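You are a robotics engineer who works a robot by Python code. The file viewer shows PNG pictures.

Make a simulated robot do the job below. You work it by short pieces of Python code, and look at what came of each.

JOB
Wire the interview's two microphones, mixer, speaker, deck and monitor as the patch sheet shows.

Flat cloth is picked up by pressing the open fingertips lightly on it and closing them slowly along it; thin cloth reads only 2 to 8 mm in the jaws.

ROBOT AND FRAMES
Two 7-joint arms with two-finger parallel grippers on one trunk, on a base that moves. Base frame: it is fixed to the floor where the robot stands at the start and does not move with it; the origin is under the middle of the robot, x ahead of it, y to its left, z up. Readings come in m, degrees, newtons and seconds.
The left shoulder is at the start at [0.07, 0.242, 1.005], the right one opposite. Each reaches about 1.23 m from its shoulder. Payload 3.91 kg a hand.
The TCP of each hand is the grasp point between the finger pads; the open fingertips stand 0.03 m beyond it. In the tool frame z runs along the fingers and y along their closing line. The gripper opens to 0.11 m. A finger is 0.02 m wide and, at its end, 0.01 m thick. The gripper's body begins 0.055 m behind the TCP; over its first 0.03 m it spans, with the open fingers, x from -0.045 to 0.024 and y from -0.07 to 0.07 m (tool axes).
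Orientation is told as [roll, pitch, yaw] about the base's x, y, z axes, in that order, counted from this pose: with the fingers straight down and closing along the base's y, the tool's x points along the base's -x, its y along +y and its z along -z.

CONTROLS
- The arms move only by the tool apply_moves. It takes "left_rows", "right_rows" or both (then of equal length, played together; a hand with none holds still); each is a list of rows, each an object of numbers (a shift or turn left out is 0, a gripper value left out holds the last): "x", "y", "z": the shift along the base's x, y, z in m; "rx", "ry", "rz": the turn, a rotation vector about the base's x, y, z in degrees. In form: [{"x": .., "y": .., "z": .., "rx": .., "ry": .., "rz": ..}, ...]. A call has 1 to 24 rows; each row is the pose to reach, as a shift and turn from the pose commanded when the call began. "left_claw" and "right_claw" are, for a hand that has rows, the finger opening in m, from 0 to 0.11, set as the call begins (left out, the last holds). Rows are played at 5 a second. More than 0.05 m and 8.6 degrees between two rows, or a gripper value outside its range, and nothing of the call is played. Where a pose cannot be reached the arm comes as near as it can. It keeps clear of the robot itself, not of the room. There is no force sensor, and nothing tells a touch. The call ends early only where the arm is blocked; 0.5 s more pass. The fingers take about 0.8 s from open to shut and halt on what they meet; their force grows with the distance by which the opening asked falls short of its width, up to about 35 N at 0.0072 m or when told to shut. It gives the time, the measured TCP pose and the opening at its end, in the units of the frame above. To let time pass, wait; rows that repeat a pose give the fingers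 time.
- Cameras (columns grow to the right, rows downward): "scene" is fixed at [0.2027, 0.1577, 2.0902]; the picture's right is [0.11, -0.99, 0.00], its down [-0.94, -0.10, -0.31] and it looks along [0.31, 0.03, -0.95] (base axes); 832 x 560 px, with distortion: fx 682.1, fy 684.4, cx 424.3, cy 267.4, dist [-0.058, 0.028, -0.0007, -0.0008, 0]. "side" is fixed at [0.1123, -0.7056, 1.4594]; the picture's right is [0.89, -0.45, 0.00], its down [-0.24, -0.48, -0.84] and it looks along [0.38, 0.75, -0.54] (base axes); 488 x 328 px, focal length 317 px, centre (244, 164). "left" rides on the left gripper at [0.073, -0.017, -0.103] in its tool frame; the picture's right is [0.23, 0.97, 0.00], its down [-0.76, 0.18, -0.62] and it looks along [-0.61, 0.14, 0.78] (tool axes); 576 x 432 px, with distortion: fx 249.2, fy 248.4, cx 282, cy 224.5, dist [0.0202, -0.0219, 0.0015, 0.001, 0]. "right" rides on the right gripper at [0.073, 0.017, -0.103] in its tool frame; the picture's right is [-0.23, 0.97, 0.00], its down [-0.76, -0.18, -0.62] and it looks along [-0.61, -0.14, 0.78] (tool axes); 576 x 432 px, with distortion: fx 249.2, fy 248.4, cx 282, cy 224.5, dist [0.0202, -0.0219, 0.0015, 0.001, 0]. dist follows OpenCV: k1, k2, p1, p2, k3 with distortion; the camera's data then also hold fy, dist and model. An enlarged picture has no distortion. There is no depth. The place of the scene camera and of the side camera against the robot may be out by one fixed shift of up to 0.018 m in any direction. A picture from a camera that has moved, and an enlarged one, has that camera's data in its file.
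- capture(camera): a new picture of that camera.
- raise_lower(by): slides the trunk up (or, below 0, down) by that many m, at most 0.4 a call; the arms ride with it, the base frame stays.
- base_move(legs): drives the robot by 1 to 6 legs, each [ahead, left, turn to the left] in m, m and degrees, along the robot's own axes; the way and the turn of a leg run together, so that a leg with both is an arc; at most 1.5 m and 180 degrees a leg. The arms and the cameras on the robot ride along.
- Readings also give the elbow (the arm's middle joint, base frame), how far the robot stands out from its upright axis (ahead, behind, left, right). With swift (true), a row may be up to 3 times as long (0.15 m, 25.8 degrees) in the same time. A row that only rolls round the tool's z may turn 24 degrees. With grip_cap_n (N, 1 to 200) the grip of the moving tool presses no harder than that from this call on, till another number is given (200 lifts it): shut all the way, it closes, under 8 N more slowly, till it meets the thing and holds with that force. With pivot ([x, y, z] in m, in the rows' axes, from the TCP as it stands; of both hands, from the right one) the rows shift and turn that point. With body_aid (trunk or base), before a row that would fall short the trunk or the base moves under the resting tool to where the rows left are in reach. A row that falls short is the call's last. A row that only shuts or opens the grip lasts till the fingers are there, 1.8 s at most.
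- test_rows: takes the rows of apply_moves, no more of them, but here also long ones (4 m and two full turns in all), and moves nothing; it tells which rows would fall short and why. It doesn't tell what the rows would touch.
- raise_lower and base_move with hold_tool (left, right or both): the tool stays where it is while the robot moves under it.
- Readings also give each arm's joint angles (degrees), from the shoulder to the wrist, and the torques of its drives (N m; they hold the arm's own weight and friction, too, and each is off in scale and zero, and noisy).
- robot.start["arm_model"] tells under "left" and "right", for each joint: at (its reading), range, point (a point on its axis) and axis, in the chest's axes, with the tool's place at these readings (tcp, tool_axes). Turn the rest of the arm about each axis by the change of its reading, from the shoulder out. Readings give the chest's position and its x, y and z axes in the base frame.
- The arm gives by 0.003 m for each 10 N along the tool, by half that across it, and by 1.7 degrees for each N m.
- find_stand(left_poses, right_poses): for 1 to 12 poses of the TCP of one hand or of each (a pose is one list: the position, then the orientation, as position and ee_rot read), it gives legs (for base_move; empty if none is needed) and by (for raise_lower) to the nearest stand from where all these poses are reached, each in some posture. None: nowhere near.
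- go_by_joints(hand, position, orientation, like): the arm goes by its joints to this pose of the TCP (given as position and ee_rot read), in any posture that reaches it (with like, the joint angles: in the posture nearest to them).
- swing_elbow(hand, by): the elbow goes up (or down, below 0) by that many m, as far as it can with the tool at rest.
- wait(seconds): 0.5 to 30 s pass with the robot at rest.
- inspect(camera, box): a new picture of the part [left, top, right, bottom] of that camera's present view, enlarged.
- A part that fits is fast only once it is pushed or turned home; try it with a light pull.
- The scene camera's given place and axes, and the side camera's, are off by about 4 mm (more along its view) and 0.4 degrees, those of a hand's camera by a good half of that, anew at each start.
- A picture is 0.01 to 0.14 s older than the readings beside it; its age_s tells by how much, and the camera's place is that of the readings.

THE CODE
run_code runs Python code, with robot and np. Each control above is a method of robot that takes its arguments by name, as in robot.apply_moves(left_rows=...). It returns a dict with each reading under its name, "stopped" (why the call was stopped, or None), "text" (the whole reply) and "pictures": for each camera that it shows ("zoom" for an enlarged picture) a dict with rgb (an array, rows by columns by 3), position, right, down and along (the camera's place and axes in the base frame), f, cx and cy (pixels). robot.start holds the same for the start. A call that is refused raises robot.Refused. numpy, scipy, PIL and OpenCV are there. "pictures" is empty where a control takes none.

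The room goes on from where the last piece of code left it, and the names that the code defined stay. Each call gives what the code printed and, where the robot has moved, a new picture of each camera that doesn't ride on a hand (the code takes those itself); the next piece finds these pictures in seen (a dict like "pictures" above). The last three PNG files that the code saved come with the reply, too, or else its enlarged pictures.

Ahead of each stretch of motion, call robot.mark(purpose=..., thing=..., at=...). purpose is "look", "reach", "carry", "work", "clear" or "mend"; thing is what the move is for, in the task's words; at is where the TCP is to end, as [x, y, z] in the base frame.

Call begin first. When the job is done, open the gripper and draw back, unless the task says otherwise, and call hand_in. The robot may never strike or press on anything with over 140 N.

Request:
begin()

```text
The code runs in /workdir/runs/start0.
t: 0.0
left_position: [0.5831, 0.6206, 1.0942]
left_ee_rot: [-0.1, -0.1, 0.1]
left_gripper_width: 0.1099
left_joint angles: [128.8, 82.8, -100.0, 105.6, 102.7, -115.7, 25.3]
left_joint torques: [16.12, -36.22, 18.46, -3.23, 0.01, -0.08, -0.15]
left_elbow: [0.156, 0.7727, 1.0619]
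right_position: [0.7402, -0.0106, 1.121]
right_ee_rot: [-0.1, 0.0, 0.0]
right_gripper_width: 0.1102
right_joint angles: [98.8, 24.4, -67.2, 94.0, -79.6, 115.2, -106.4]
right_joint torques: [44.11, 2.63, 16.86, -3.33, -0.18, -0.45, 0.06]
right_elbow: [0.5685, -0.4353, 1.0985]
trunk travel left (down, up): [-0.45, 0.49]
robot x, y, heading: [-0.0021, -0.0041, -0.1]
stands out: [0.797, 0.27, 0.857, 0.523]
chest position: [0.0085, 0.0035, 1.0041]
chest axes: [[1.0, 0.0, -0.0084], [0.0, 1.0, -0.0037], [0.0084, 0.0037, 1.0]]
at 0 s; pictures: scene, side
```

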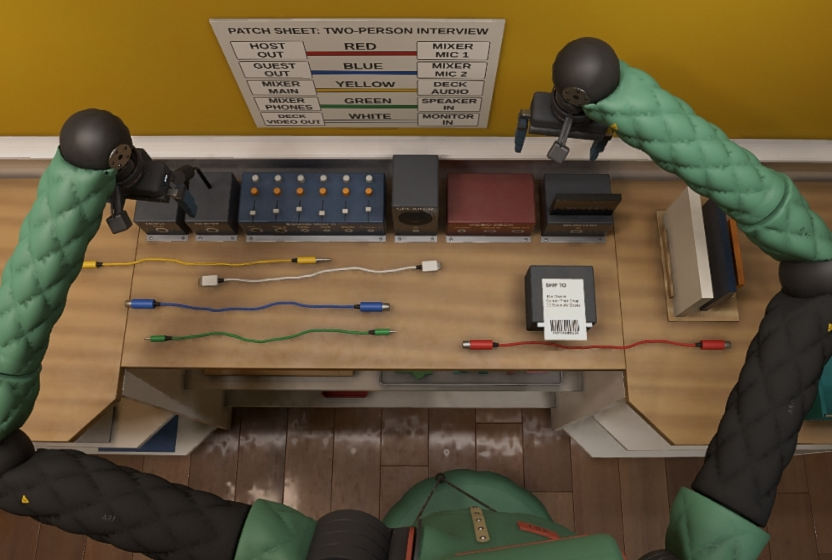

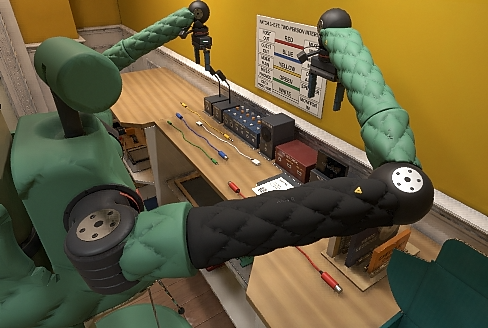

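```python
from PIL import Image
import cv2, json
def save(p,name):
    Image.fromarray(p['rgb']).save(name)
print(robot.start.keys())
print(robot.start['pictures'].keys())
for k,v in robot.start['pictures'].items():
    print(k,{a:b for a,b in v.items() if a!='rgb'})
print(robot.start['arm_model'])
r=robot.inspect(camera='scene',box=[200,10,520,140]); save(r['pictures']['zoom'],'a.png')
print(r['text'])
r=robot.inspect(camera='scene',box=[120,150,400,290]); save(r['pictures']['zoom'],'b.png')
r=robot.inspect(camera='scene',box=[380,140,660,290]); save(r['pictures']['zoom'],'c.png')
print({a:b for a,b in r['pictures']['zoom'].items() if a!='rgb'}, r['pictures']['zoom']['rgb'].shape)
```

```text
dict_keys(['stopped', 'text', 't', 'left_position', 'left_ee_rot', 'left_gripper_width', 'left_joint angles', 'left_joint torques', 'left_elbow', 'right_position', 'right_ee_rot', 'right_gripper_width', 'right_joint angles', 'right_joint torques', 'right_elbow', 'trunk travel left (down, up)', 'robot x, y, heading', 'stands out', 'chest position', 'chest axes', 'pictures', 'arm_model'])
dict_keys(['scene', 'right', 'left', 'side'])
scene {'position': array([0.2027, 0.1577, 2.0902]), 'right': array([ 0.1082, -0.9941,  0.    ]), 'down': array([-0.945 , -0.1029, -0.3105]), 'along': array([ 0.3086,  0.0336, -0.9506]), 'f': 682.1, 'cx': 424.3, 'cy': 267.4, 'fy': 684.4, 'dist': array([-0.058 ,  0.028 , -0.0007, -0.0008,  0.    ]), 'model': 'radial', 'age_s': 0.062}
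right {'position': array([0.6682, 0.0084, 1.2235]), 'right': array([ 2.278e-01,  9.737e-01, -8.000e-04]), 'down': array([ 0.7623, -0.1779,  0.6223]), 'along': array([ 0.6057, -0.1423, -0.7828]), 'f': 249.2, 'cx': 282.0, 'cy': 224.5, 'fy': 248.4, 'dist': array([ 0.0202, -0.0219,  0.0015,  0.001 ,  0.    ]), 'model': 'radial', 'age_s': 0.019}
left {'position': array([0.5101, 0.6049, 1.1977]), 'right': array([-2.278e-01,  9.738e-01, -9.000e-04]), 'down': array([0.7616, 0.1787, 0.623 ]), 'along': array([ 0.6068,  0.1413, -0.7823]), 'f': 249.2, 'cx': 282.0, 'cy': 224.5, 'fy': 248.4, 'dist': array([ 0.0202, -0.0219,  0.0015,  0.001 ,  0.    ]), 'model': 'radial', 'age_s': 0.041}
side {'position': array([ 0.1123, -0.7056,  1.4594]), 'right': array([ 0.8928, -0.4505,  0.    ]), 'down': array([-0.2422, -0.4798, -0.8433]), 'along': array([ 0.3799,  0.7528, -0.5375]), 'f': 316.7, 'cx': 244.0, 'cy': 164.0, 'age_s': 0.066}
{'left': {'at': [128.81, 82.85, -99.96, 105.65, 102.73, -115.73, 25.27], 'range': [[-66.0, 170.0], [-23.0, 147.0], [-147.0, 147.0], [2.0, 144.0], [-164.0, 164.0], [-115.0, 115.0], [-172.0, 172.0]], 'point': [[0.0616, 0.1521, 0.0018], [0.0616, 0.2388, 0.0021], [0.0772, 0.3997, 0.0155], [0.1458, 0.7706, 0.0648], [0.2869, 0.7429, 0.1436], [0.5612, 0.6114, 0.2944], [0.562, 0.6118, 0.2394]], 'axis': [[0.0, -1.0, -0.0037], [-0.6333, -0.0029, 0.7739], [-0.0963, -0.9919, -0.0825], [0.4909, 0.0248, -0.8708], [-0.8078, 0.3873, -0.4444], [-0.4265, -0.9044, -0.0131], [-0.0159, -0.007, 0.9998]], 'slides': [False, False, False, False, False, False, False], 'tcp': [0.5642, 0.6128, 0.1044], 'tool_axes': [[-0.9999, -0.0004, -0.0159], [-0.0005, 1.0, 0.007], [0.0159, 0.007, -0.9998]]}, 'right': {'at': [98.77, 24.39, -67.17, 94.04, -79.58, 115.25, -106.44], 'range': [[-66.0, 170.0], [-23.0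, 147.0], [-147.0, 147.0], [2.0, 144.0], [-164.0, 164.0], [-115.0, 115.0], [-172.0, 172.0]], 'point': [[0.0616, -0.1596, 0.0007], [0.0616, -0.2462, 0.0003], [0.2074, -0.3133, 0.0238], [0.5594, -0.4387, 0.0953], [0.6333, -0.3137, 0.1714], [0.7178, -0.0201, 0.3194], [0.7187, -0.0198, 0.2644]], 'axis': [[0.0, -1.0, -0.0037], [0.1607, 0.0037, -0.987], [0.899, -0.4134, 0.1448], [-0.3062, -0.3567, 0.8826], [0.2491, 0.8648, 0.4359], [-0.959, 0.2831, -0.0135], [0.0159, 0.0062, -0.9999]], 'slides': [False, False, False, False, False, False, False], 'tcp': [0.7209, -0.0189, 0.1294], 'tool_axes': [[-0.9999, 0.0001, -0.0159], [0.0, 1.0, 0.0062], [0.0159, 0.0062, -0.9999]]}}
2.57 times; it has an f, cx and cy of its own
{'position': array([0.2027, 0.1577, 2.0902]), 'right': array([ 0.1082, -0.9941,  0.    ]), 'down': array([-0.945 , -0.1029, -0.3105]), 'along': array([ 0.3086,  0.0336, -0.9506]), 'f': 2011.0, 'cx': 130.6, 'cy': 436.6, 'age_s': 0.062} (563, 832, 3)
at 0 s; pictures: a.png, b.png, c.png
```

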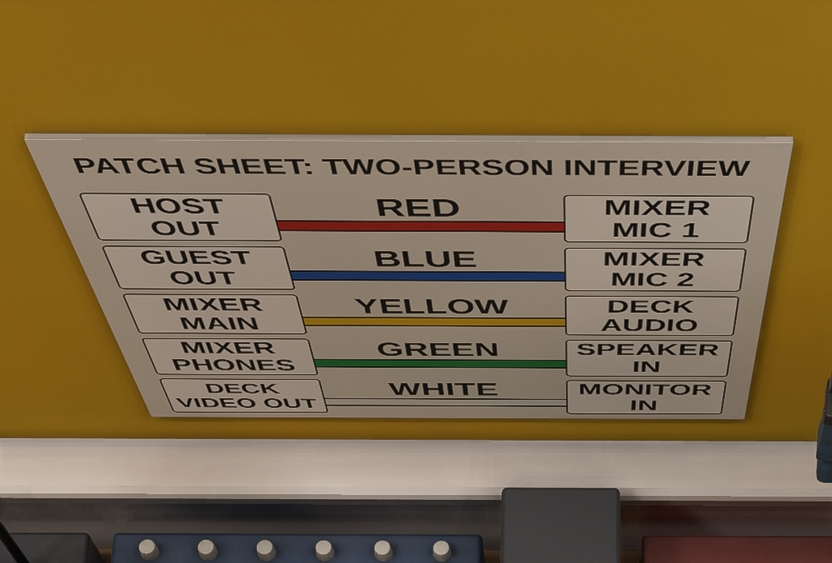

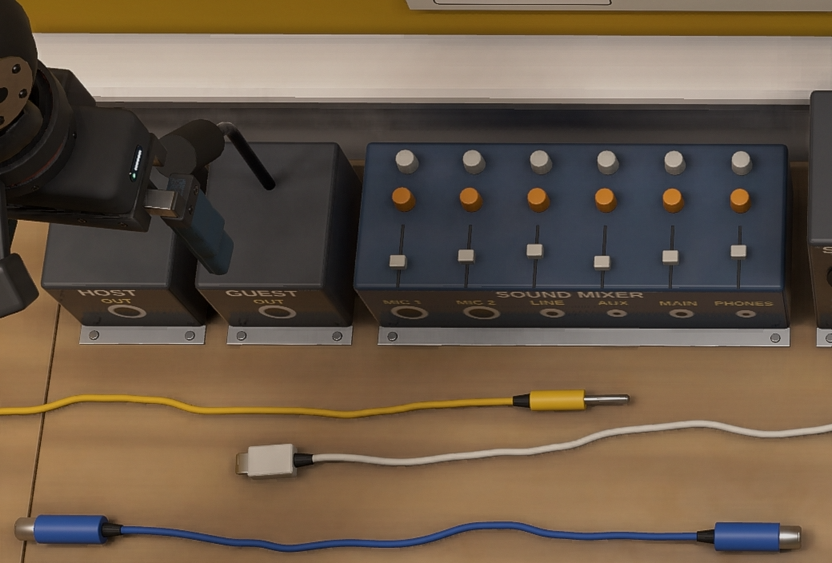

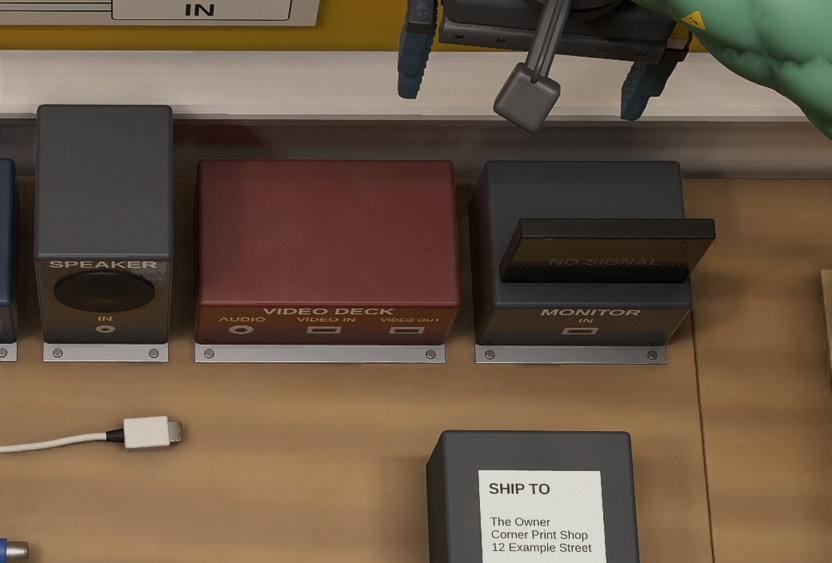

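```python
L0=robot.capture(camera='left')['pictures']['left']; R0=robot.capture(camera='right')['pictures']['right']
S0=robot.capture(camera='scene')['pictures']['scene']
def up(p,name,k=2):
    Image.fromarray(p['rgb']).resize((p['rgb'].shape[1]*k,p['rgb'].shape[0]*k),Image.LANCZOS).save(name)
up(L0,'a.png');up(R0,'b.png');up(S0,'c.png')
```

```text
at 0 s; pictures: a.png, b.png, c.png
```

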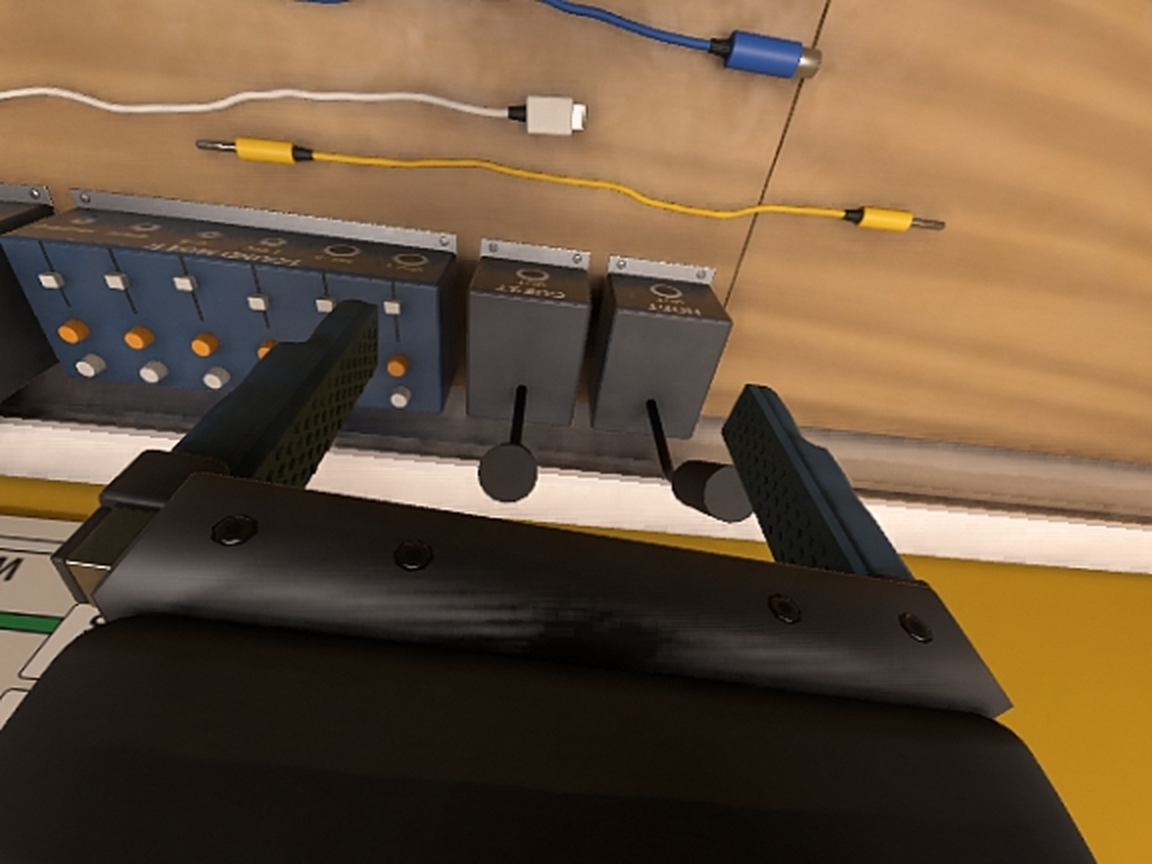

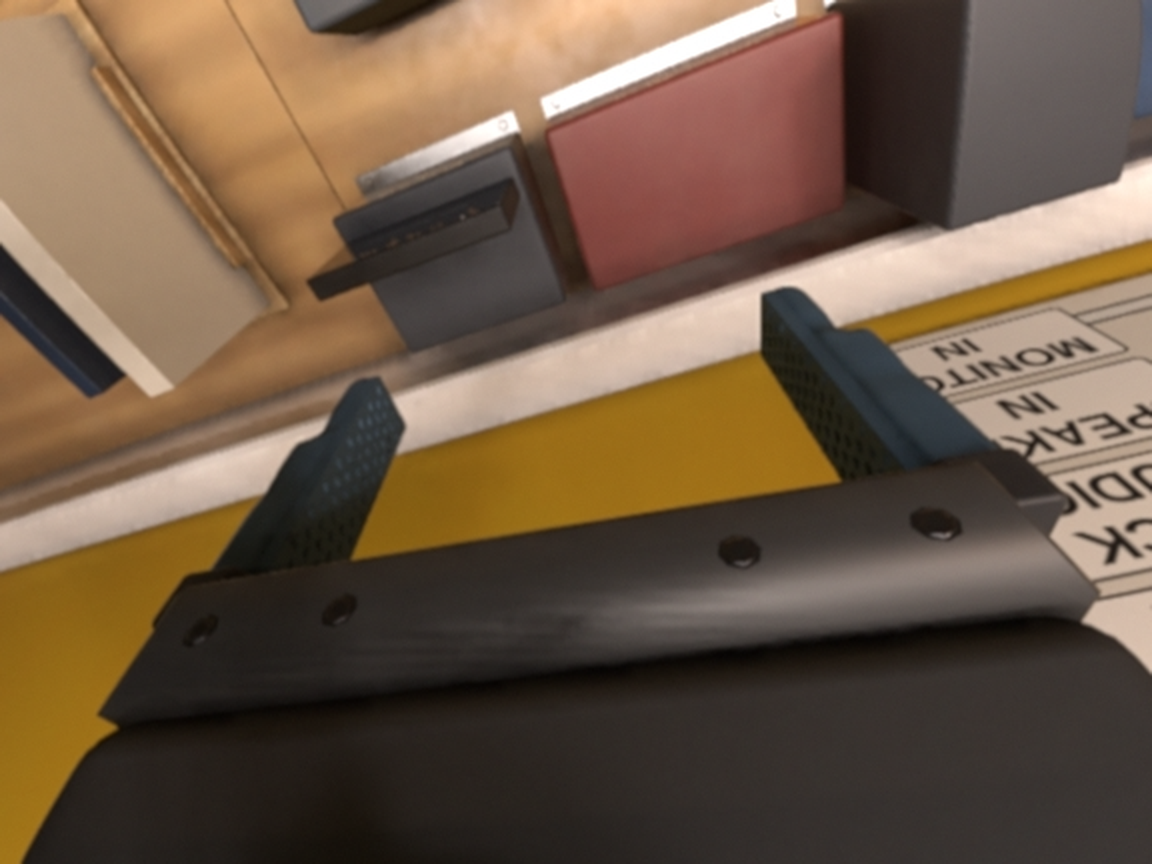

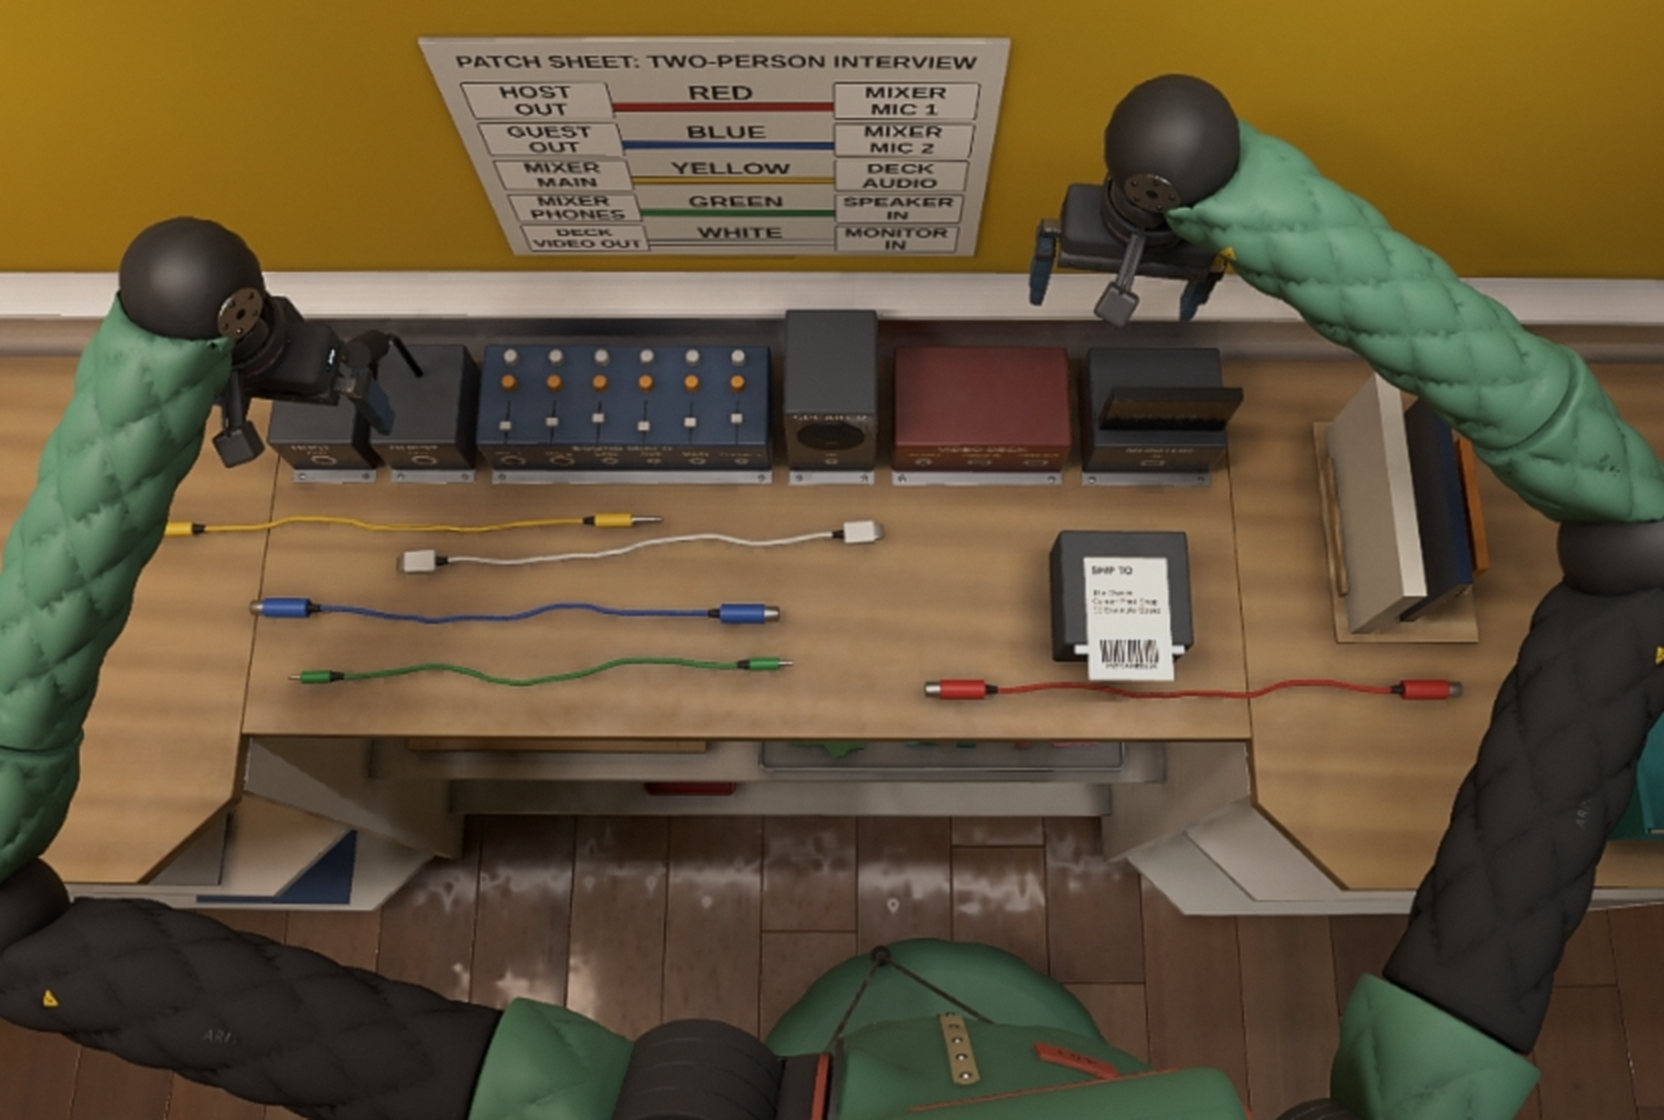

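```python
Z={}
def zoom(cam,box,name=None,key=None):
    r=robot.inspect(camera=cam,box=box); p=r['pictures']['zoom']
    if name: save(p,name)
    if key: Z[key]=p
    return p
p=zoom('scene',[125,190,265,284],'a.png','s1')
p=zoom('scene',[250,190,390,284],'b.png','s2')
p=zoom('scene',[385,190,525,284],'c.png','s3')
for k in Z: print(k,{a:b for a,b in Z[k].items() if a in('f','cx','cy')},Z[k]['rgb'].shape)
```

```text
s1 {'f': 3981.9, 'cx': 1764.2, 'cy': 459.5} (563, 832, 3)
s2 {'f': 4035.4, 'cx': 1034.7, 'cy': 461.2} (563, 832, 3)
s3 {'f': 4045.4, 'cx': 233.3, 'cy': 461.6} (563, 832, 3)
at 0 s; pictures: a.png, b.png, c.png
```

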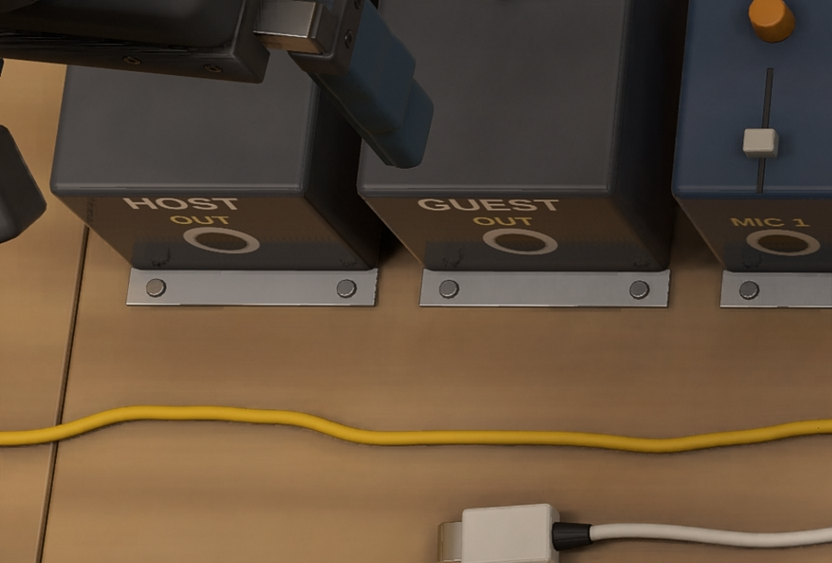

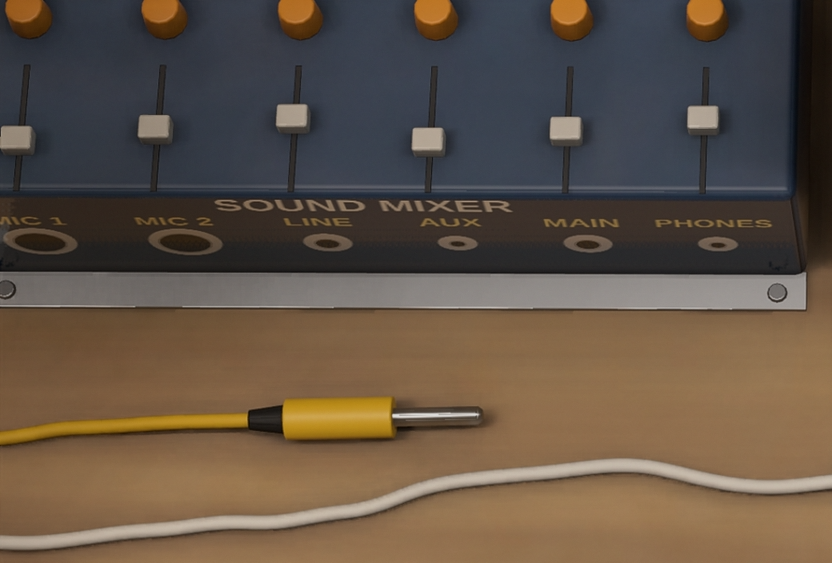

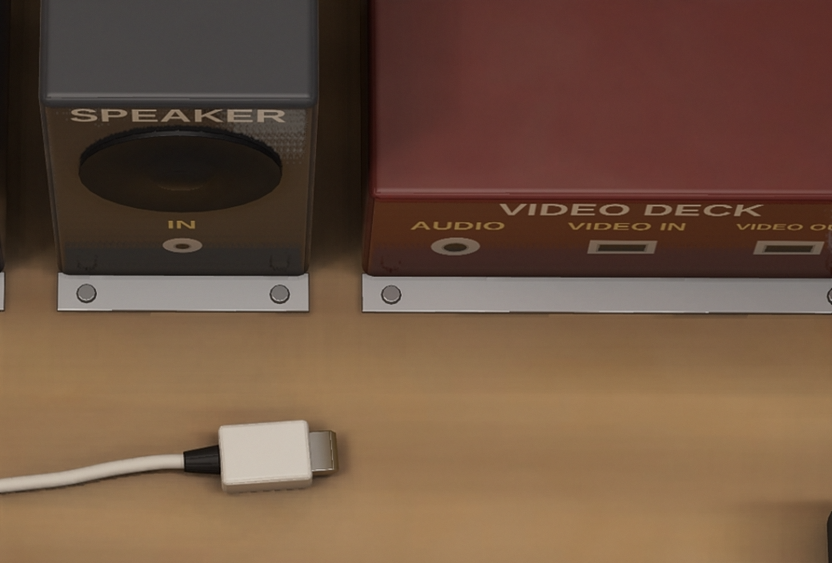

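```python
p=zoom('scene',[490,190,630,284],'a.png','s4')
p=zoom('scene',[110,280,250,374],'b.png','s5')
p=zoom('scene',[310,270,450,364],'c.png','s6')
for k in Z: print(k,{a:b for a,b in Z[k].items() if a in('f','cx','cy')},Z[k]['rgb'].shape)
```

```text
s1 {'f': 3981.9, 'cx': 1764.2, 'cy': 459.5} (563, 832, 3)
s2 {'f': 4035.4, 'cx': 1034.7, 'cy': 461.2} (563, 832, 3)
s3 {'f': 4045.4, 'cx': 233.3, 'cy': 461.6} (563, 832, 3)
s4 {'f': 4015.8, 'cx': -387.0, 'cy': 460.8} (563, 832, 3)
s5 {'f': 3965.2, 'cx': 1848.1, 'cy': -68.1} (563, 832, 3)
s6 {'f': 4042.9, 'cx': 679.2, 'cy': -12.3} (563, 832, 3)
at 0 s; pictures: a.png, b.png, c.png
```

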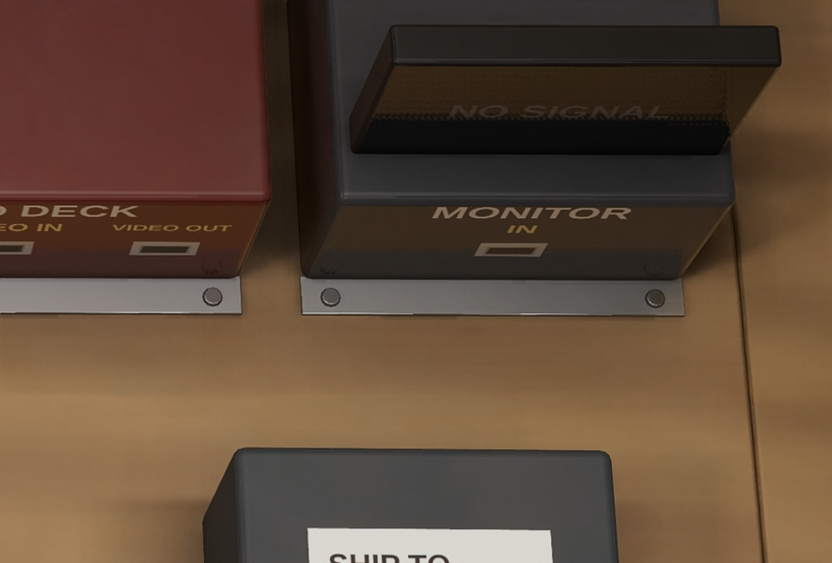

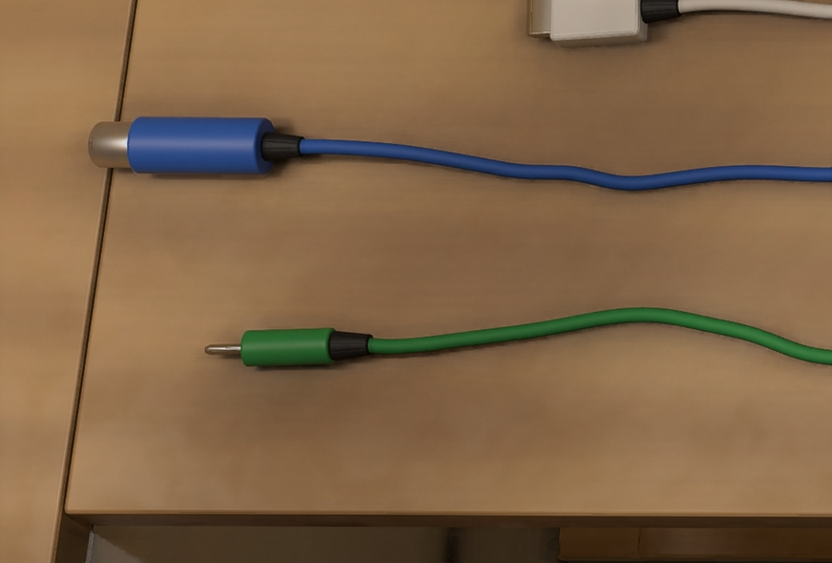

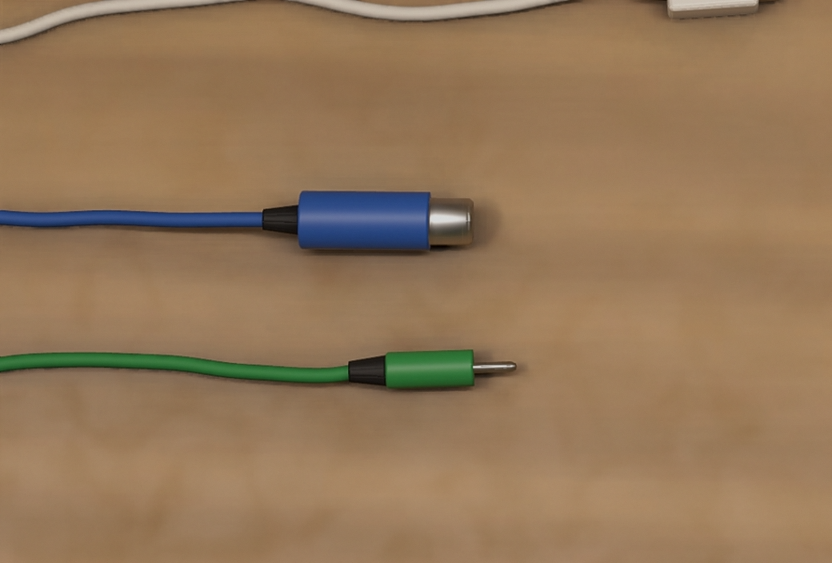

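```python
p=zoom('scene',[450,290,590,384],'a.png','s7')
p=zoom('scene',[620,290,760,384],'b.png','s8')
p=zoom('side',[160,70,340,210],'c.png','d1')
for k in Z: print(k,{a:b for a,b in Z[k].items() if a in('f','cx','cy')},Z[k]['rgb'].shape)
```

```text
s1 {'f': 3981.9, 'cx': 1764.2, 'cy': 459.5} (563, 832, 3)
s2 {'f': 4035.4, 'cx': 1034.7, 'cy': 461.2} (563, 832, 3)
s3 {'f': 4045.4, 'cx': 233.3, 'cy': 461.6} (563, 832, 3)
s4 {'f': 4015.8, 'cx': -387.0, 'cy': 460.8} (563, 832, 3)
s5 {'f': 3965.2, 'cx': 1848.1, 'cy': -68.1} (563, 832, 3)
s6 {'f': 4042.9, 'cx': 679.2, 'cy': -12.3} (563, 832, 3)
s7 {'f': 4025.6, 'cx': -151.7, 'cy': -129.9} (563, 832, 3)
s8 {'f': 3934.5, 'cx': -1134.9, 'cy': -124.6} (563, 832, 3)
d1 {'f': 742.0, 'cx': 229.9, 'cy': 220.2} (328, 488, 3)
at 0 s; pictures: a.png, b.png, c.png
```

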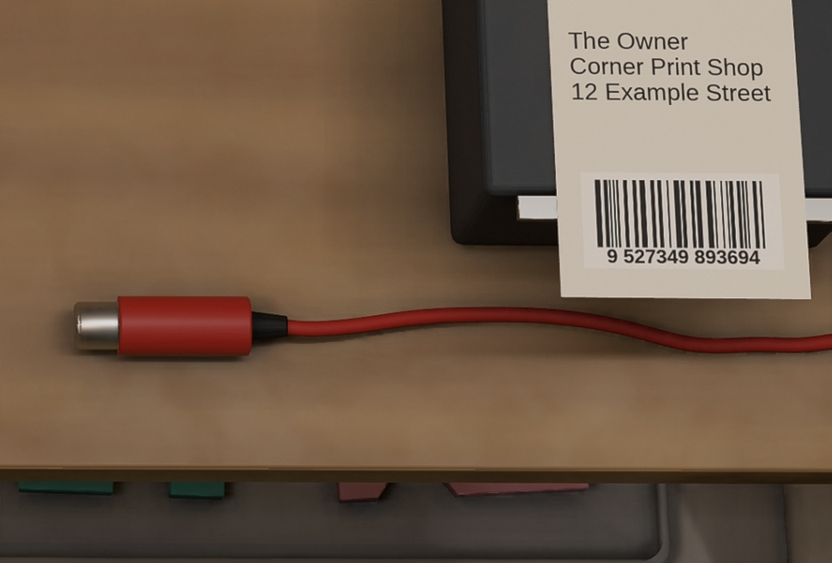

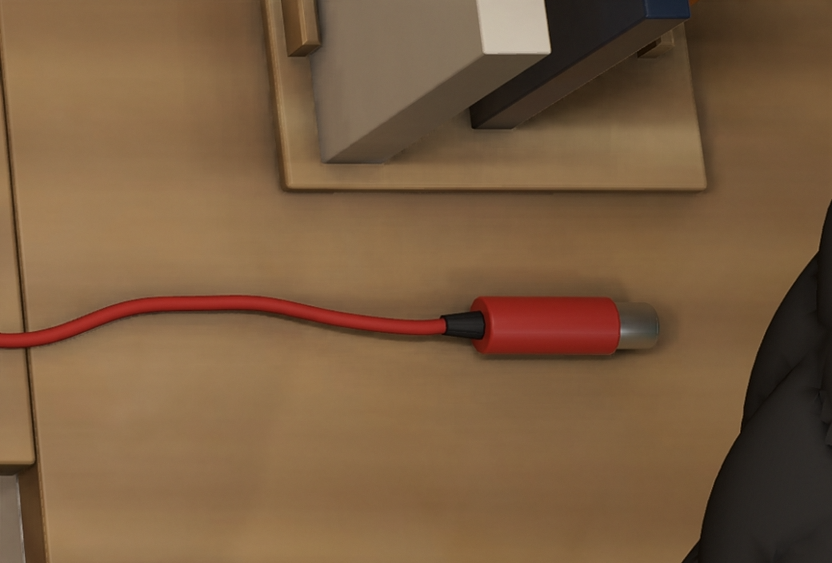

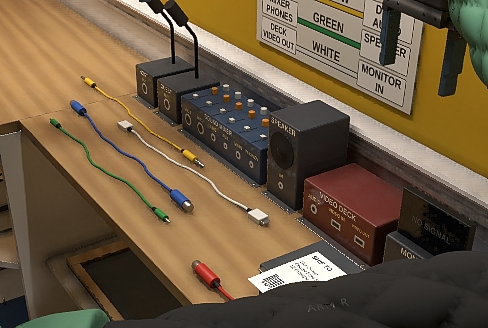

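```python
p=zoom('left',[230,90,380,202],'a.png','l1')
p=zoom('left',[100,50,250,162],'b.png','l2')
p=zoom('left',[0,50,150,162],'c.png','l3')
for k in ['l1','l2','l3']: print(k,{a:b for a,b in Z[k].items() if a!='rgb'},Z[k]['rgb'].shape)
```

```text
l1 {'position': array([0.5101, 0.6049, 1.1977]), 'right': array([-2.278e-01,  9.738e-01, -9.000e-04]), 'down': array([0.7616, 0.1787, 0.623 ]), 'along': array([ 0.6068,  0.1413, -0.7823]), 'f': 958.8, 'cx': 200.1, 'cy': 520.1, 'age_s': 0.041} (435, 576, 3)
l2 {'position': array([0.5101, 0.6049, 1.1977]), 'right': array([-2.278e-01,  9.738e-01, -9.000e-04]), 'down': array([0.7616, 0.1787, 0.623 ]), 'along': array([ 0.6068,  0.1413, -0.7823]), 'f': 947.9, 'cx': 697.7, 'cy': 672.5, 'age_s': 0.041} (435, 576, 3)
l3 {'position': array([0.5101, 0.6049, 1.1977]), 'right': array([-2.278e-01,  9.738e-01, -9.000e-04]), 'down': array([0.7616, 0.1787, 0.623 ]), 'along': array([ 0.6068,  0.1413, -0.7823]), 'f': 866.7, 'cx': 1034.2, 'cy': 648.3, 'age_s': 0.041} (435, 576, 3)
at 0 s; pictures: a.png, b.png, c.png
```

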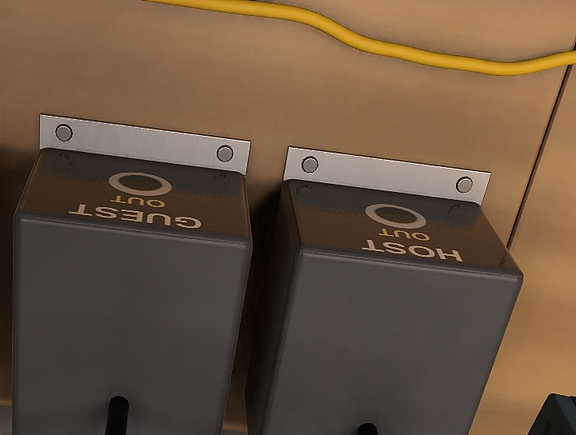

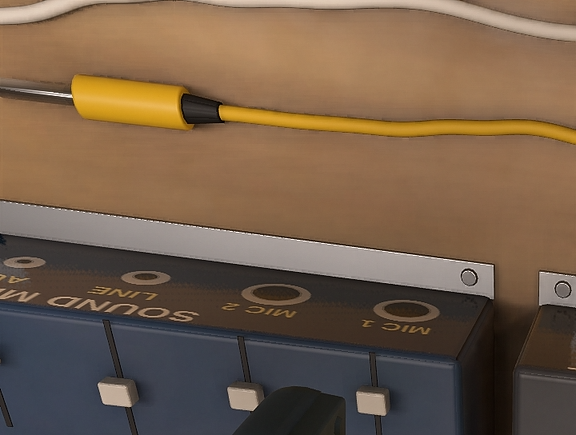

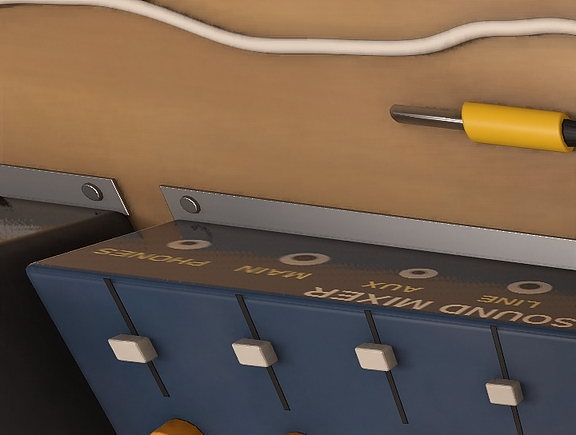

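```python
p=zoom('right',[160,0,420,130],'a.png','r1')
p=zoom('side',[200,90,280,150],'b.png','d2')
p=zoom('side',[250,130,330,190],'c.png','d3')
for k in ['r1','d2','d3']: print(k,{a:b for a,b in Z[k].items() if a!='rgb'},Z[k]['rgb'].shape)
```

```text
r1 {'position': array([0.6682, 0.0084, 1.2235]), 'right': array([ 2.278e-01,  9.737e-01, -8.000e-04]), 'down': array([ 0.7623, -0.1779,  0.6223]), 'along': array([ 0.6057, -0.1423, -0.7828]), 'f': 548.2, 'cx': 270.9, 'cy': 571.4, 'age_s': 0.019} (435, 576, 3)
d2 {'position': array([ 0.1123, -0.7056,  1.4594]), 'right': array([ 0.8928, -0.4505,  0.    ]), 'down': array([-0.2422, -0.4798, -0.8433]), 'along': array([ 0.3799,  0.7528, -0.5375]), 'f': 1731.3, 'cx': 265.9, 'cy': 404.5, 'age_s': 0.066} (328, 488, 3)
d3 {'position': array([ 0.1123, -0.7056,  1.4594]), 'right': array([ 0.8928, -0.4505,  0.    ]), 'down': array([-0.2422, -0.4798, -0.8433]), 'along': array([ 0.3799,  0.7528, -0.5375]), 'f': 1731.3, 'cx': -7.5, 'cy': 185.9, 'age_s': 0.066} (328, 488, 3)
at 0 s; pictures: a.png, b.png, c.png
```

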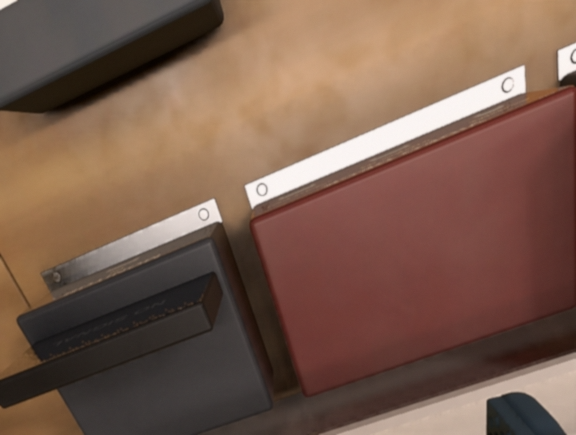

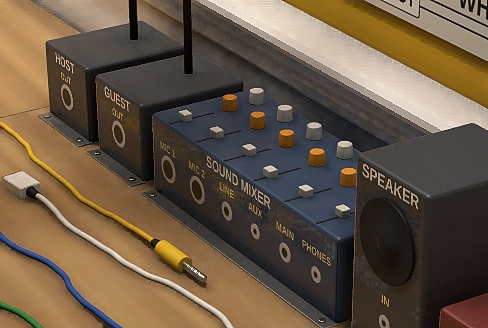

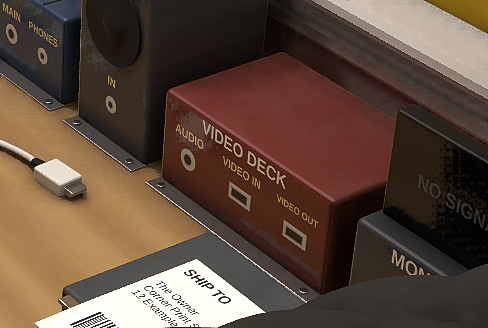

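```python
from scipy.spatial.transform import Rotation as Rot
from scipy.optimize import least_squares
def Rcam(p):
    M=np.array([p['right'],p['down'],p['along']]).T
    u,s,vt=np.linalg.svd(M); return u@vt
def nray(p,uv):
    uv=np.array(uv,float)
    if 'dist' in p:
        K=np.array([[p['f'],0,p['cx']],[0,p.get('fy',p['f']),p['cy']],[0,0,1]])
        q=cv2.undistortPoints(uv.reshape(1,1,2),K,np.array(p['dist'])).ravel()
        return np.array([q[0],q[1],1])
    return np.array([(uv[0]-p['cx'])/p['f'],(uv[1]-p['cy'])/p['f'],1])
def ray(p,uv):
    d=Rcam(p)@nray(p,uv); return np.array(p['position']),d/np.linalg.norm(d)
def tri(rs):
    A=np.zeros((3,3));b=np.zeros(3)
    for o,d in rs:
        M=np.eye(3)-np.outer(d,d);A+=M;b+=M@o
    X=np.linalg.solve(A,b)
    return X,[round(1000*np.linalg.norm(np.cross(X-o,d)),1) for o,d in rs]
OBS={
'HOST':[('s1',221,241),('l1',395,216),('d2',67,97)],
'GUEST':[('s1',520,242),('l1',140,184),('d2',119,134)],
'MIC1':[('s1',783,243),('l2',406,311),('d2',168,169)],
'MIC2':[('s2',185,242),('l2',276,294),('d2',197,190)],
'LINE':[('s2',327,242),('l2',146,278),('d2',227,210)],
'AUX':[('s2',457,243),('l3',418,273),('d2',255,231)],
'MAIN':[('s2',588,243),('l3',304,259),('d2',285,253)],
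'PHONES':[('s2',717,244),('l3',188,244),('d2',316,274)],
'SPK':[('s3',182,245),('d3',111,104)],
'AUDIO':[('s3',454,246),('d3',188,160)],
'VIN':[('s3',622,246),('d3',239,196)],
'VOUT':[('s3',788,248),('d3',294,235)],
'hL':[('s1',156,288),('l1',464,185)],
'hR':[('s1',346,288),('l1',309,164)],
'gL':[('s1',449,289),('l1',225,153)],
'gR':[('s1',639,289),('l1',63,132)],
'mL':[('s1',749,290),('l2',469,277)],
'mR':[('s2',777,292),('l3',190,204)],
'sL':[('s3',87,293),('l3',92,191)],
'dL':[('s3',391,294),('r1',507,85)],
'dR':[('s4',212,297),('r1',262,189)],
'oL':[('s4',330,297),('r1',204,214)],
'oR':[('s4',655,298),('r1',56,277)],
}
np.set_printoptions(precision=4,suppress=True,linewidth=150)
for k,v in OBS.items():
    X,e=tri([ray(Z[c],(a,b)) for c,a,b in v]); print(k,X,e)
```

```text
HOST [0.6258 0.7156 0.8423] [np.float64(8.9), np.float64(7.9), np.float64(2.8)]
GUEST [0.6359 0.6171 0.8431] [np.float64(7.7), np.float64(6.0), np.float64(3.4)]
MIC1 [0.6447 0.5309 0.8434] [np.float64(6.4), np.float64(4.7), np.float64(3.8)]
MIC2 [0.6499 0.4841 0.8427] [np.float64(6.0), np.float64(4.2), np.float64(3.7)]
LINE [0.655  0.4383 0.8429] [np.float64(5.3), np.float64(3.6), np.float64(3.3)]
AUX [0.6594 0.396  0.8421] [np.float64(5.1), np.float64(3.4), np.float64(3.4)]
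MAIN [0.6643 0.3534 0.8412] [np.float64(4.9), np.float64(3.3), np.float64(3.5)]
PHONES [0.6687 0.3114 0.8414] [np.float64(4.4), np.float64(3.0), np.float64(3.0)]
SPK [0.6814 0.2277 0.836 ] [np.float64(1.9), np.float64(1.9)]
AUDIO [0.6909 0.1381 0.8352] [np.float64(2.1), np.float64(2.1)]
VIN [0.6962 0.0828 0.8361] [np.float64(2.4), np.float64(2.4)]
VOUT [0.7016 0.028  0.8363] [np.float64(2.2), np.float64(2.2)]
hL [0.5762 0.691  0.9516] [np.float64(2.3), np.float64(2.3)]
hR [0.6024 0.6622 0.8843] [np.float64(0.2), np.float64(0.2)]
gL [0.6119 0.6369 0.8642] [np.float64(0.7), np.float64(0.7)]
gR [0.624  0.5809 0.8462] [np.float64(1.3), np.float64(1.3)]
mL [0.6302 0.5468 0.8384] [np.float64(1.4), np.float64(1.4)]
mR [0.6633 0.295  0.8189] [np.float64(2.2), np.float64(2.2)]
sL [0.6675 0.2578 0.8175] [np.float64(2.2), np.float64(2.2)]
dL [0.6815 0.1515 0.8009] [np.float64(6.9), np.float64(6.9)]
dR [0.693  0.0026 0.8208] [np.float64(5.7), np.float64(5.7)]
oL [ 0.6954 -0.035   0.8288] [np.float64(4.8), np.float64(4.8)]
oR [ 0.7044 -0.1379  0.8378] [np.float64(1.8), np.float64(1.8)]
at 0 s; pictures: none, as the robot has not moved
```

```python
CAMID={'s':0,'d':1,'l':2,'r':3}
SOCK=['HOST','GUEST','MIC1','MIC2','LINE','AUX','MAIN','PHONES','SPK','AUDIO','VIN','VOUT','MON']
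SCR=['hL','hR','gL','gR','mL','mR','sL','dL','dR','oL','oR']
OBS['MON']=[('s4',511,249)]
OBS['VOUT'].append(('s4',164,248))
def unpack(x):
    sh=x[:3]; cams=x[3:27].reshape(4,6); a,u0,zs,u1,zc=x[27:32]
    U=np.array([np.cos(a),np.sin(a),0]);V=np.array([-np.sin(a),np.cos(a),0])
    P={}
    for i,k in enumerate(SOCK): P[k]=U*u0+V*x[32+i]+[0,0,zs]
    for i,k in enumerate(SCR): P[k]=U*u1+V*x[32+len(SOCK)+i]+[0,0,zc]
    return sh,cams,P
def res(x):
    sh,cams,P=unpack(x); r=[]
    for k,v in OBS.items():
        for c,a,b in v:
            p=Z[c];i=CAMID[c[0]]
            o=p['position']+cams[i,:3]+(sh if i<2 else 0)
            Rm=Rot.from_rotvec(cams[i,3:]).as_matrix()@Rcam(p)
            q=Rm.T@(P[k]-o)
            r+= [(q[0]/q[2]*p['f']+p['cx']-a)/0.8,(q[1]/q[2]*p['f']+p['cy']-b)/0.8]
    r+=list(sh/0.009)
    for i in range(4):
        s=1 if i<2 else 0.6
        r+=list(cams[i,:3]/(0.003*s))+list(cams[i,3:]/np.radians(0.3*s))
    return np.array(r)
x0=np.zeros(32+len(SOCK)+len(SCR)); x0[27:32]=[0.11,0.7,0.84,0.69,0.8]
x0[32:]=np.concatenate([np.linspace(0.64,-0.15,len(SOCK)),np.linspace(0.66,-0.2,len(SCR))])
sol=least_squares(res,x0,x_scale=0.01)
sh,cams,P=unpack(sol.x)
cov=np.linalg.inv(sol.jac.T@sol.jac)
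print('cost',sol.cost,len(sol.fun)); print(sh); print(cams[:,:3],np.degrees(cams[:,3:]))
print(np.degrees(sol.x[27]),sol.x[28:32],np.sqrt(np.diag(cov))[27:34])
for i,k in enumerate(SOCK+SCR): print(k,P[k],round(sol.x[32+i],4))
```

```text
cost 12.097493613855862 139
[ 0.0036 -0.0062 -0.01  ]
[[ 0.0005  0.0001 -0.0021]
 [-0.0001 -0.0008  0.001 ]
 [-0.0016  0.0003  0.0006]
 [ 0.0014 -0.     -0.0002]] [[-0.1646  0.2318 -0.1549]
 [ 0.0776 -0.0875  0.0759]
 [ 0.1405  0.0386 -0.0119]
 [ 0.033  -0.0987 -0.1289]]
5.871234262923004 [0.6967 0.8332 0.6907 0.8033] [0.0019 0.0016 0.002  0.0016 0.0021 0.0025 0.0022]
HOST [0.6272 0.7115 0.8332] 0.6436
GUEST [0.6374 0.6123 0.8332] 0.5439
MIC1 [0.6464 0.525  0.8332] 0.4561
MIC2 [0.6513 0.4775 0.8332] 0.4084
LINE [0.656  0.431  0.8332] 0.3616
AUX [0.6604 0.3883 0.8332] 0.3187
MAIN [0.6649 0.3453 0.8332] 0.2755
PHONES [0.6692 0.3029 0.8332] 0.2328
SPK [0.6782 0.2156 0.8332] 0.1451
AUDIO [0.6874 0.1265 0.8332] 0.0555
VIN [0.693  0.0717 0.8332] 0.0004
VOUT [0.6986 0.0173 0.8332] -0.0543
MON [ 0.7104 -0.0973  0.8332] -0.1694
hL [0.6179 0.7431 0.8033] 0.676
hR [0.6246 0.6786 0.8033] 0.6112
gL [0.6281 0.644  0.8033] 0.5764
gR [0.6348 0.5794 0.8033] 0.5114
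mL [0.6386 0.5423 0.8033] 0.4741
mR [0.6651 0.2843 0.8033] 0.2148
sL [0.669  0.247  0.8033] 0.1773
dL [0.6794 0.1455 0.8033] 0.0752
dR [ 0.6947 -0.0033  0.8033] -0.0743
oL [ 0.6988 -0.043   0.8033] -0.1142
oR [ 0.71   -0.1524  0.8033] -0.2242
at 0 s; pictures: none, as the robot has not moved
```

```python
A0=sol.x[27]
RD=Rot.from_euler('z',A0).as_matrix()   # desk->base
def d2b(p): return RD@np.array(p,float)
def b2d(p): return RD.T@np.array(p,float)
CORR={'scene':(sh+cams[0,:3],cams[0,3:].copy()),'side':(sh+cams[1,:3],cams[1,3:].copy())}
def fix(p,cam):
    q=dict(p); t,w=CORR[cam]; Rm=Rot.from_rotvec(w).as_matrix()@Rcam(p)
    q['position']=p['position']+t; q['right'],q['down'],q['along']=Rm.T
    return q
def onz(p,uv,z):
    o,d=ray(p,uv); return b2d(o+d*(z-o[2])/d[2])
def onu(p,uv,u):
    o,d=ray(p,uv); o=b2d(o);d=b2d(d); return o+d*(u-o[0])/d[0]
F={k:fix(v,'scene') for k,v in Z.items() if k[0]=='s'}
zt=0.800
def show(n,k,uv,z): print(n,onz(F[k],uv,z))
for n,k,pts,r in [('yelR','s2',[(483,416),(394,417),(284,419),(248,420)],.007),('whR','s3',[(336,451),(310,452),(220,458),(185,461)],.008),
 ('bluL','s5',[(89,144),(129,144),(270,146),(301,146)],.01),('grnL','s5',[(205,349),(243,348),(333,346),(371,345)],.006),
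 ('bluR','s6',[(473,221),(430,220),(299,219),(262,219)],.01),('grnR','s6',[(516,367),(473,368),(386,370),(349,372)],.006),
 ('redL','s7',[(74,325),(118,325),(251,325),(288,325)],.01),('redR','s8',[(659,325),(618,325),(476,325),(442,325)],.01)]:
    print(n,[onz(F[k],p,zt+r) for p in pts])
print('dia blue',onz(F['s6'],(360,191),.81)-onz(F['s6'],(360,249),.81),'tip',onz(F['s6'],(450,198),.81)-onz(F['s6'],(450,245),.81))
print('dia grn',onz(F['s6'],(430,350),.806)-onz(F['s6'],(430,387),.806),'tip',onz(F['s6'],(490,362),.81)-onz(F['s6'],(490,374),.81))
print('dia yel',onz(F['s2'],(340,397),.807)-onz(F['s2'],(340,439),.807),'tip',onz(F['s2'],(440,407),.81)-onz(F['s2'],(440,426),.81))
print('wh',onz(F['s3'],(265,422),.812)-onz(F['s3'],(265,483),.812),'tip',onz(F['s3'],(322,431),.81)-onz(F['s3'],(322,471),.81))
print('tops'); 
for n,k,uv in [('host','s1',(180,190)),('mixer','s2',(500,195)),('spk','s3',(180,100)),('deck','s3',(600,195)),('mon','s4',(520,198)),('spk cone bottom','s3',(180,212))]:
    print(n,onu(F[k],uv,0.6967))
print('plate front',onz(F['s3'],(180,310),0.801),onz(F['s3'],(180,274),0.801))
print('screen base',onz(F['s4'],(352,153),0.87),onz(F['s4'],(720,153),0.87))
print('printer base front',onz(F['s7'],(455,244),0.80),'desk edge',onz(F['s7'],(400,467),0.80))
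```

```text
yelR [array([0.6453, 0.3112, 0.807 ]), array([0.6449, 0.3407, 0.807 ]), array([0.644 , 0.3771, 0.807 ]), array([0.6436, 0.389 , 0.807 ])]
whR [array([0.6338, 0.0941, 0.808 ]), array([0.6334, 0.1026, 0.808 ]), array([0.6312, 0.1323, 0.808 ]), array([0.6301, 0.1439, 0.808 ])]
bluL [array([0.5535, 0.7081, 0.81  ]), array([0.5535, 0.6949, 0.81  ]), array([0.553 , 0.6483, 0.81  ]), array([0.5531, 0.6381, 0.81  ])]
grnL [array([0.4858, 0.6626, 0.806 ]), array([0.4862, 0.6502, 0.806 ]), array([0.4869, 0.621 , 0.806 ]), array([0.4873, 0.6087, 0.806 ])]
bluR [array([0.5498, 0.1944, 0.81  ]), array([0.5501, 0.2083, 0.81  ]), array([0.5503, 0.2507, 0.81  ]), array([0.5502, 0.2626, 0.81  ])]
grnR [array([0.5026, 0.1799, 0.806 ]), array([0.5022, 0.1937, 0.806 ]), array([0.5014, 0.2216, 0.806 ]), array([0.5007, 0.2334, 0.806 ])]
redL [array([0.477 , 0.0554, 0.81  ]), array([0.4771, 0.0413, 0.81  ]), array([ 0.4772, -0.0012,  0.81  ]), array([ 0.4773, -0.013 ,  0.81  ])]
redR [array([ 0.4773, -0.4591,  0.81  ]), array([ 0.4773, -0.4456,  0.81  ]), array([ 0.4771, -0.3992,  0.81  ]), array([ 0.477, -0.388,  0.81 ])]
dia blue [0.0193 0.0005 0.    ] tip [0.0157 0.0003 0.    ]
dia grn [0.0121 0.0003 0.    ] tip [0.0039 0.0001 0.    ]
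dia yel [0.0147 0.0008 0.    ] tip [0.0066 0.0003 0.    ]
wh [0.0211 0.     0.    ] tip [ 0.0139 -0.      0.    ]
tops
host [0.6967 0.6403 0.8786]
mixer [0.6967 0.2992 0.8762]
spk [0.6967 0.1445 0.955 ]
deck [0.6967 0.0117 0.8791]
mon [ 0.6967 -0.1624  0.8793]
spk cone bottom [0.6967 0.1455 0.8628]
plate front [0.6856 0.146  0.801 ] [0.6985 0.1461 0.801 ]
screen base [ 0.7158 -0.1112  0.87  ] [ 0.7163 -0.2306  0.87  ]
printer base front [ 0.5061 -0.069   0.8   ] desk edge [ 0.4336 -0.0484  0.8   ]
at 0 s; pictures: none, as the robot has not moved
```

```python
p=zoom('scene',[500,160,780,348],'a.png','s9')
p=zoom('side',[230,160,470,320],'b.png','d4')
p=zoom('side',[160,0,280,130],'c.png','d5')
```

```text
at 0 s; pictures: a.png, b.png, c.png
```

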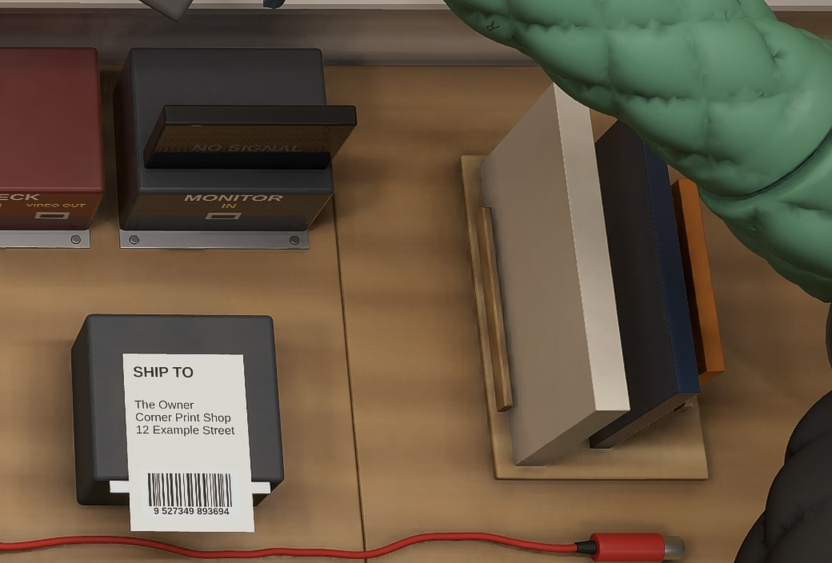

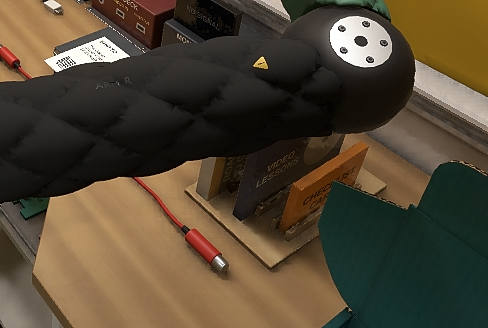

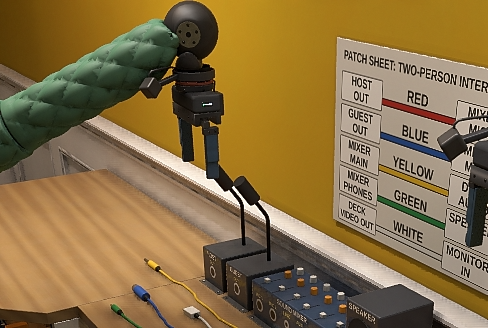

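```python
p=zoom('scene',[490,70,630,164],'a.png','s10')
p=zoom('side',[280,40,370,120],'b.png','d6')
p=zoom('scene',[70,140,210,240],'c.png','s11')
```

```text
at 0 s; pictures: a.png, b.png, c.png
```

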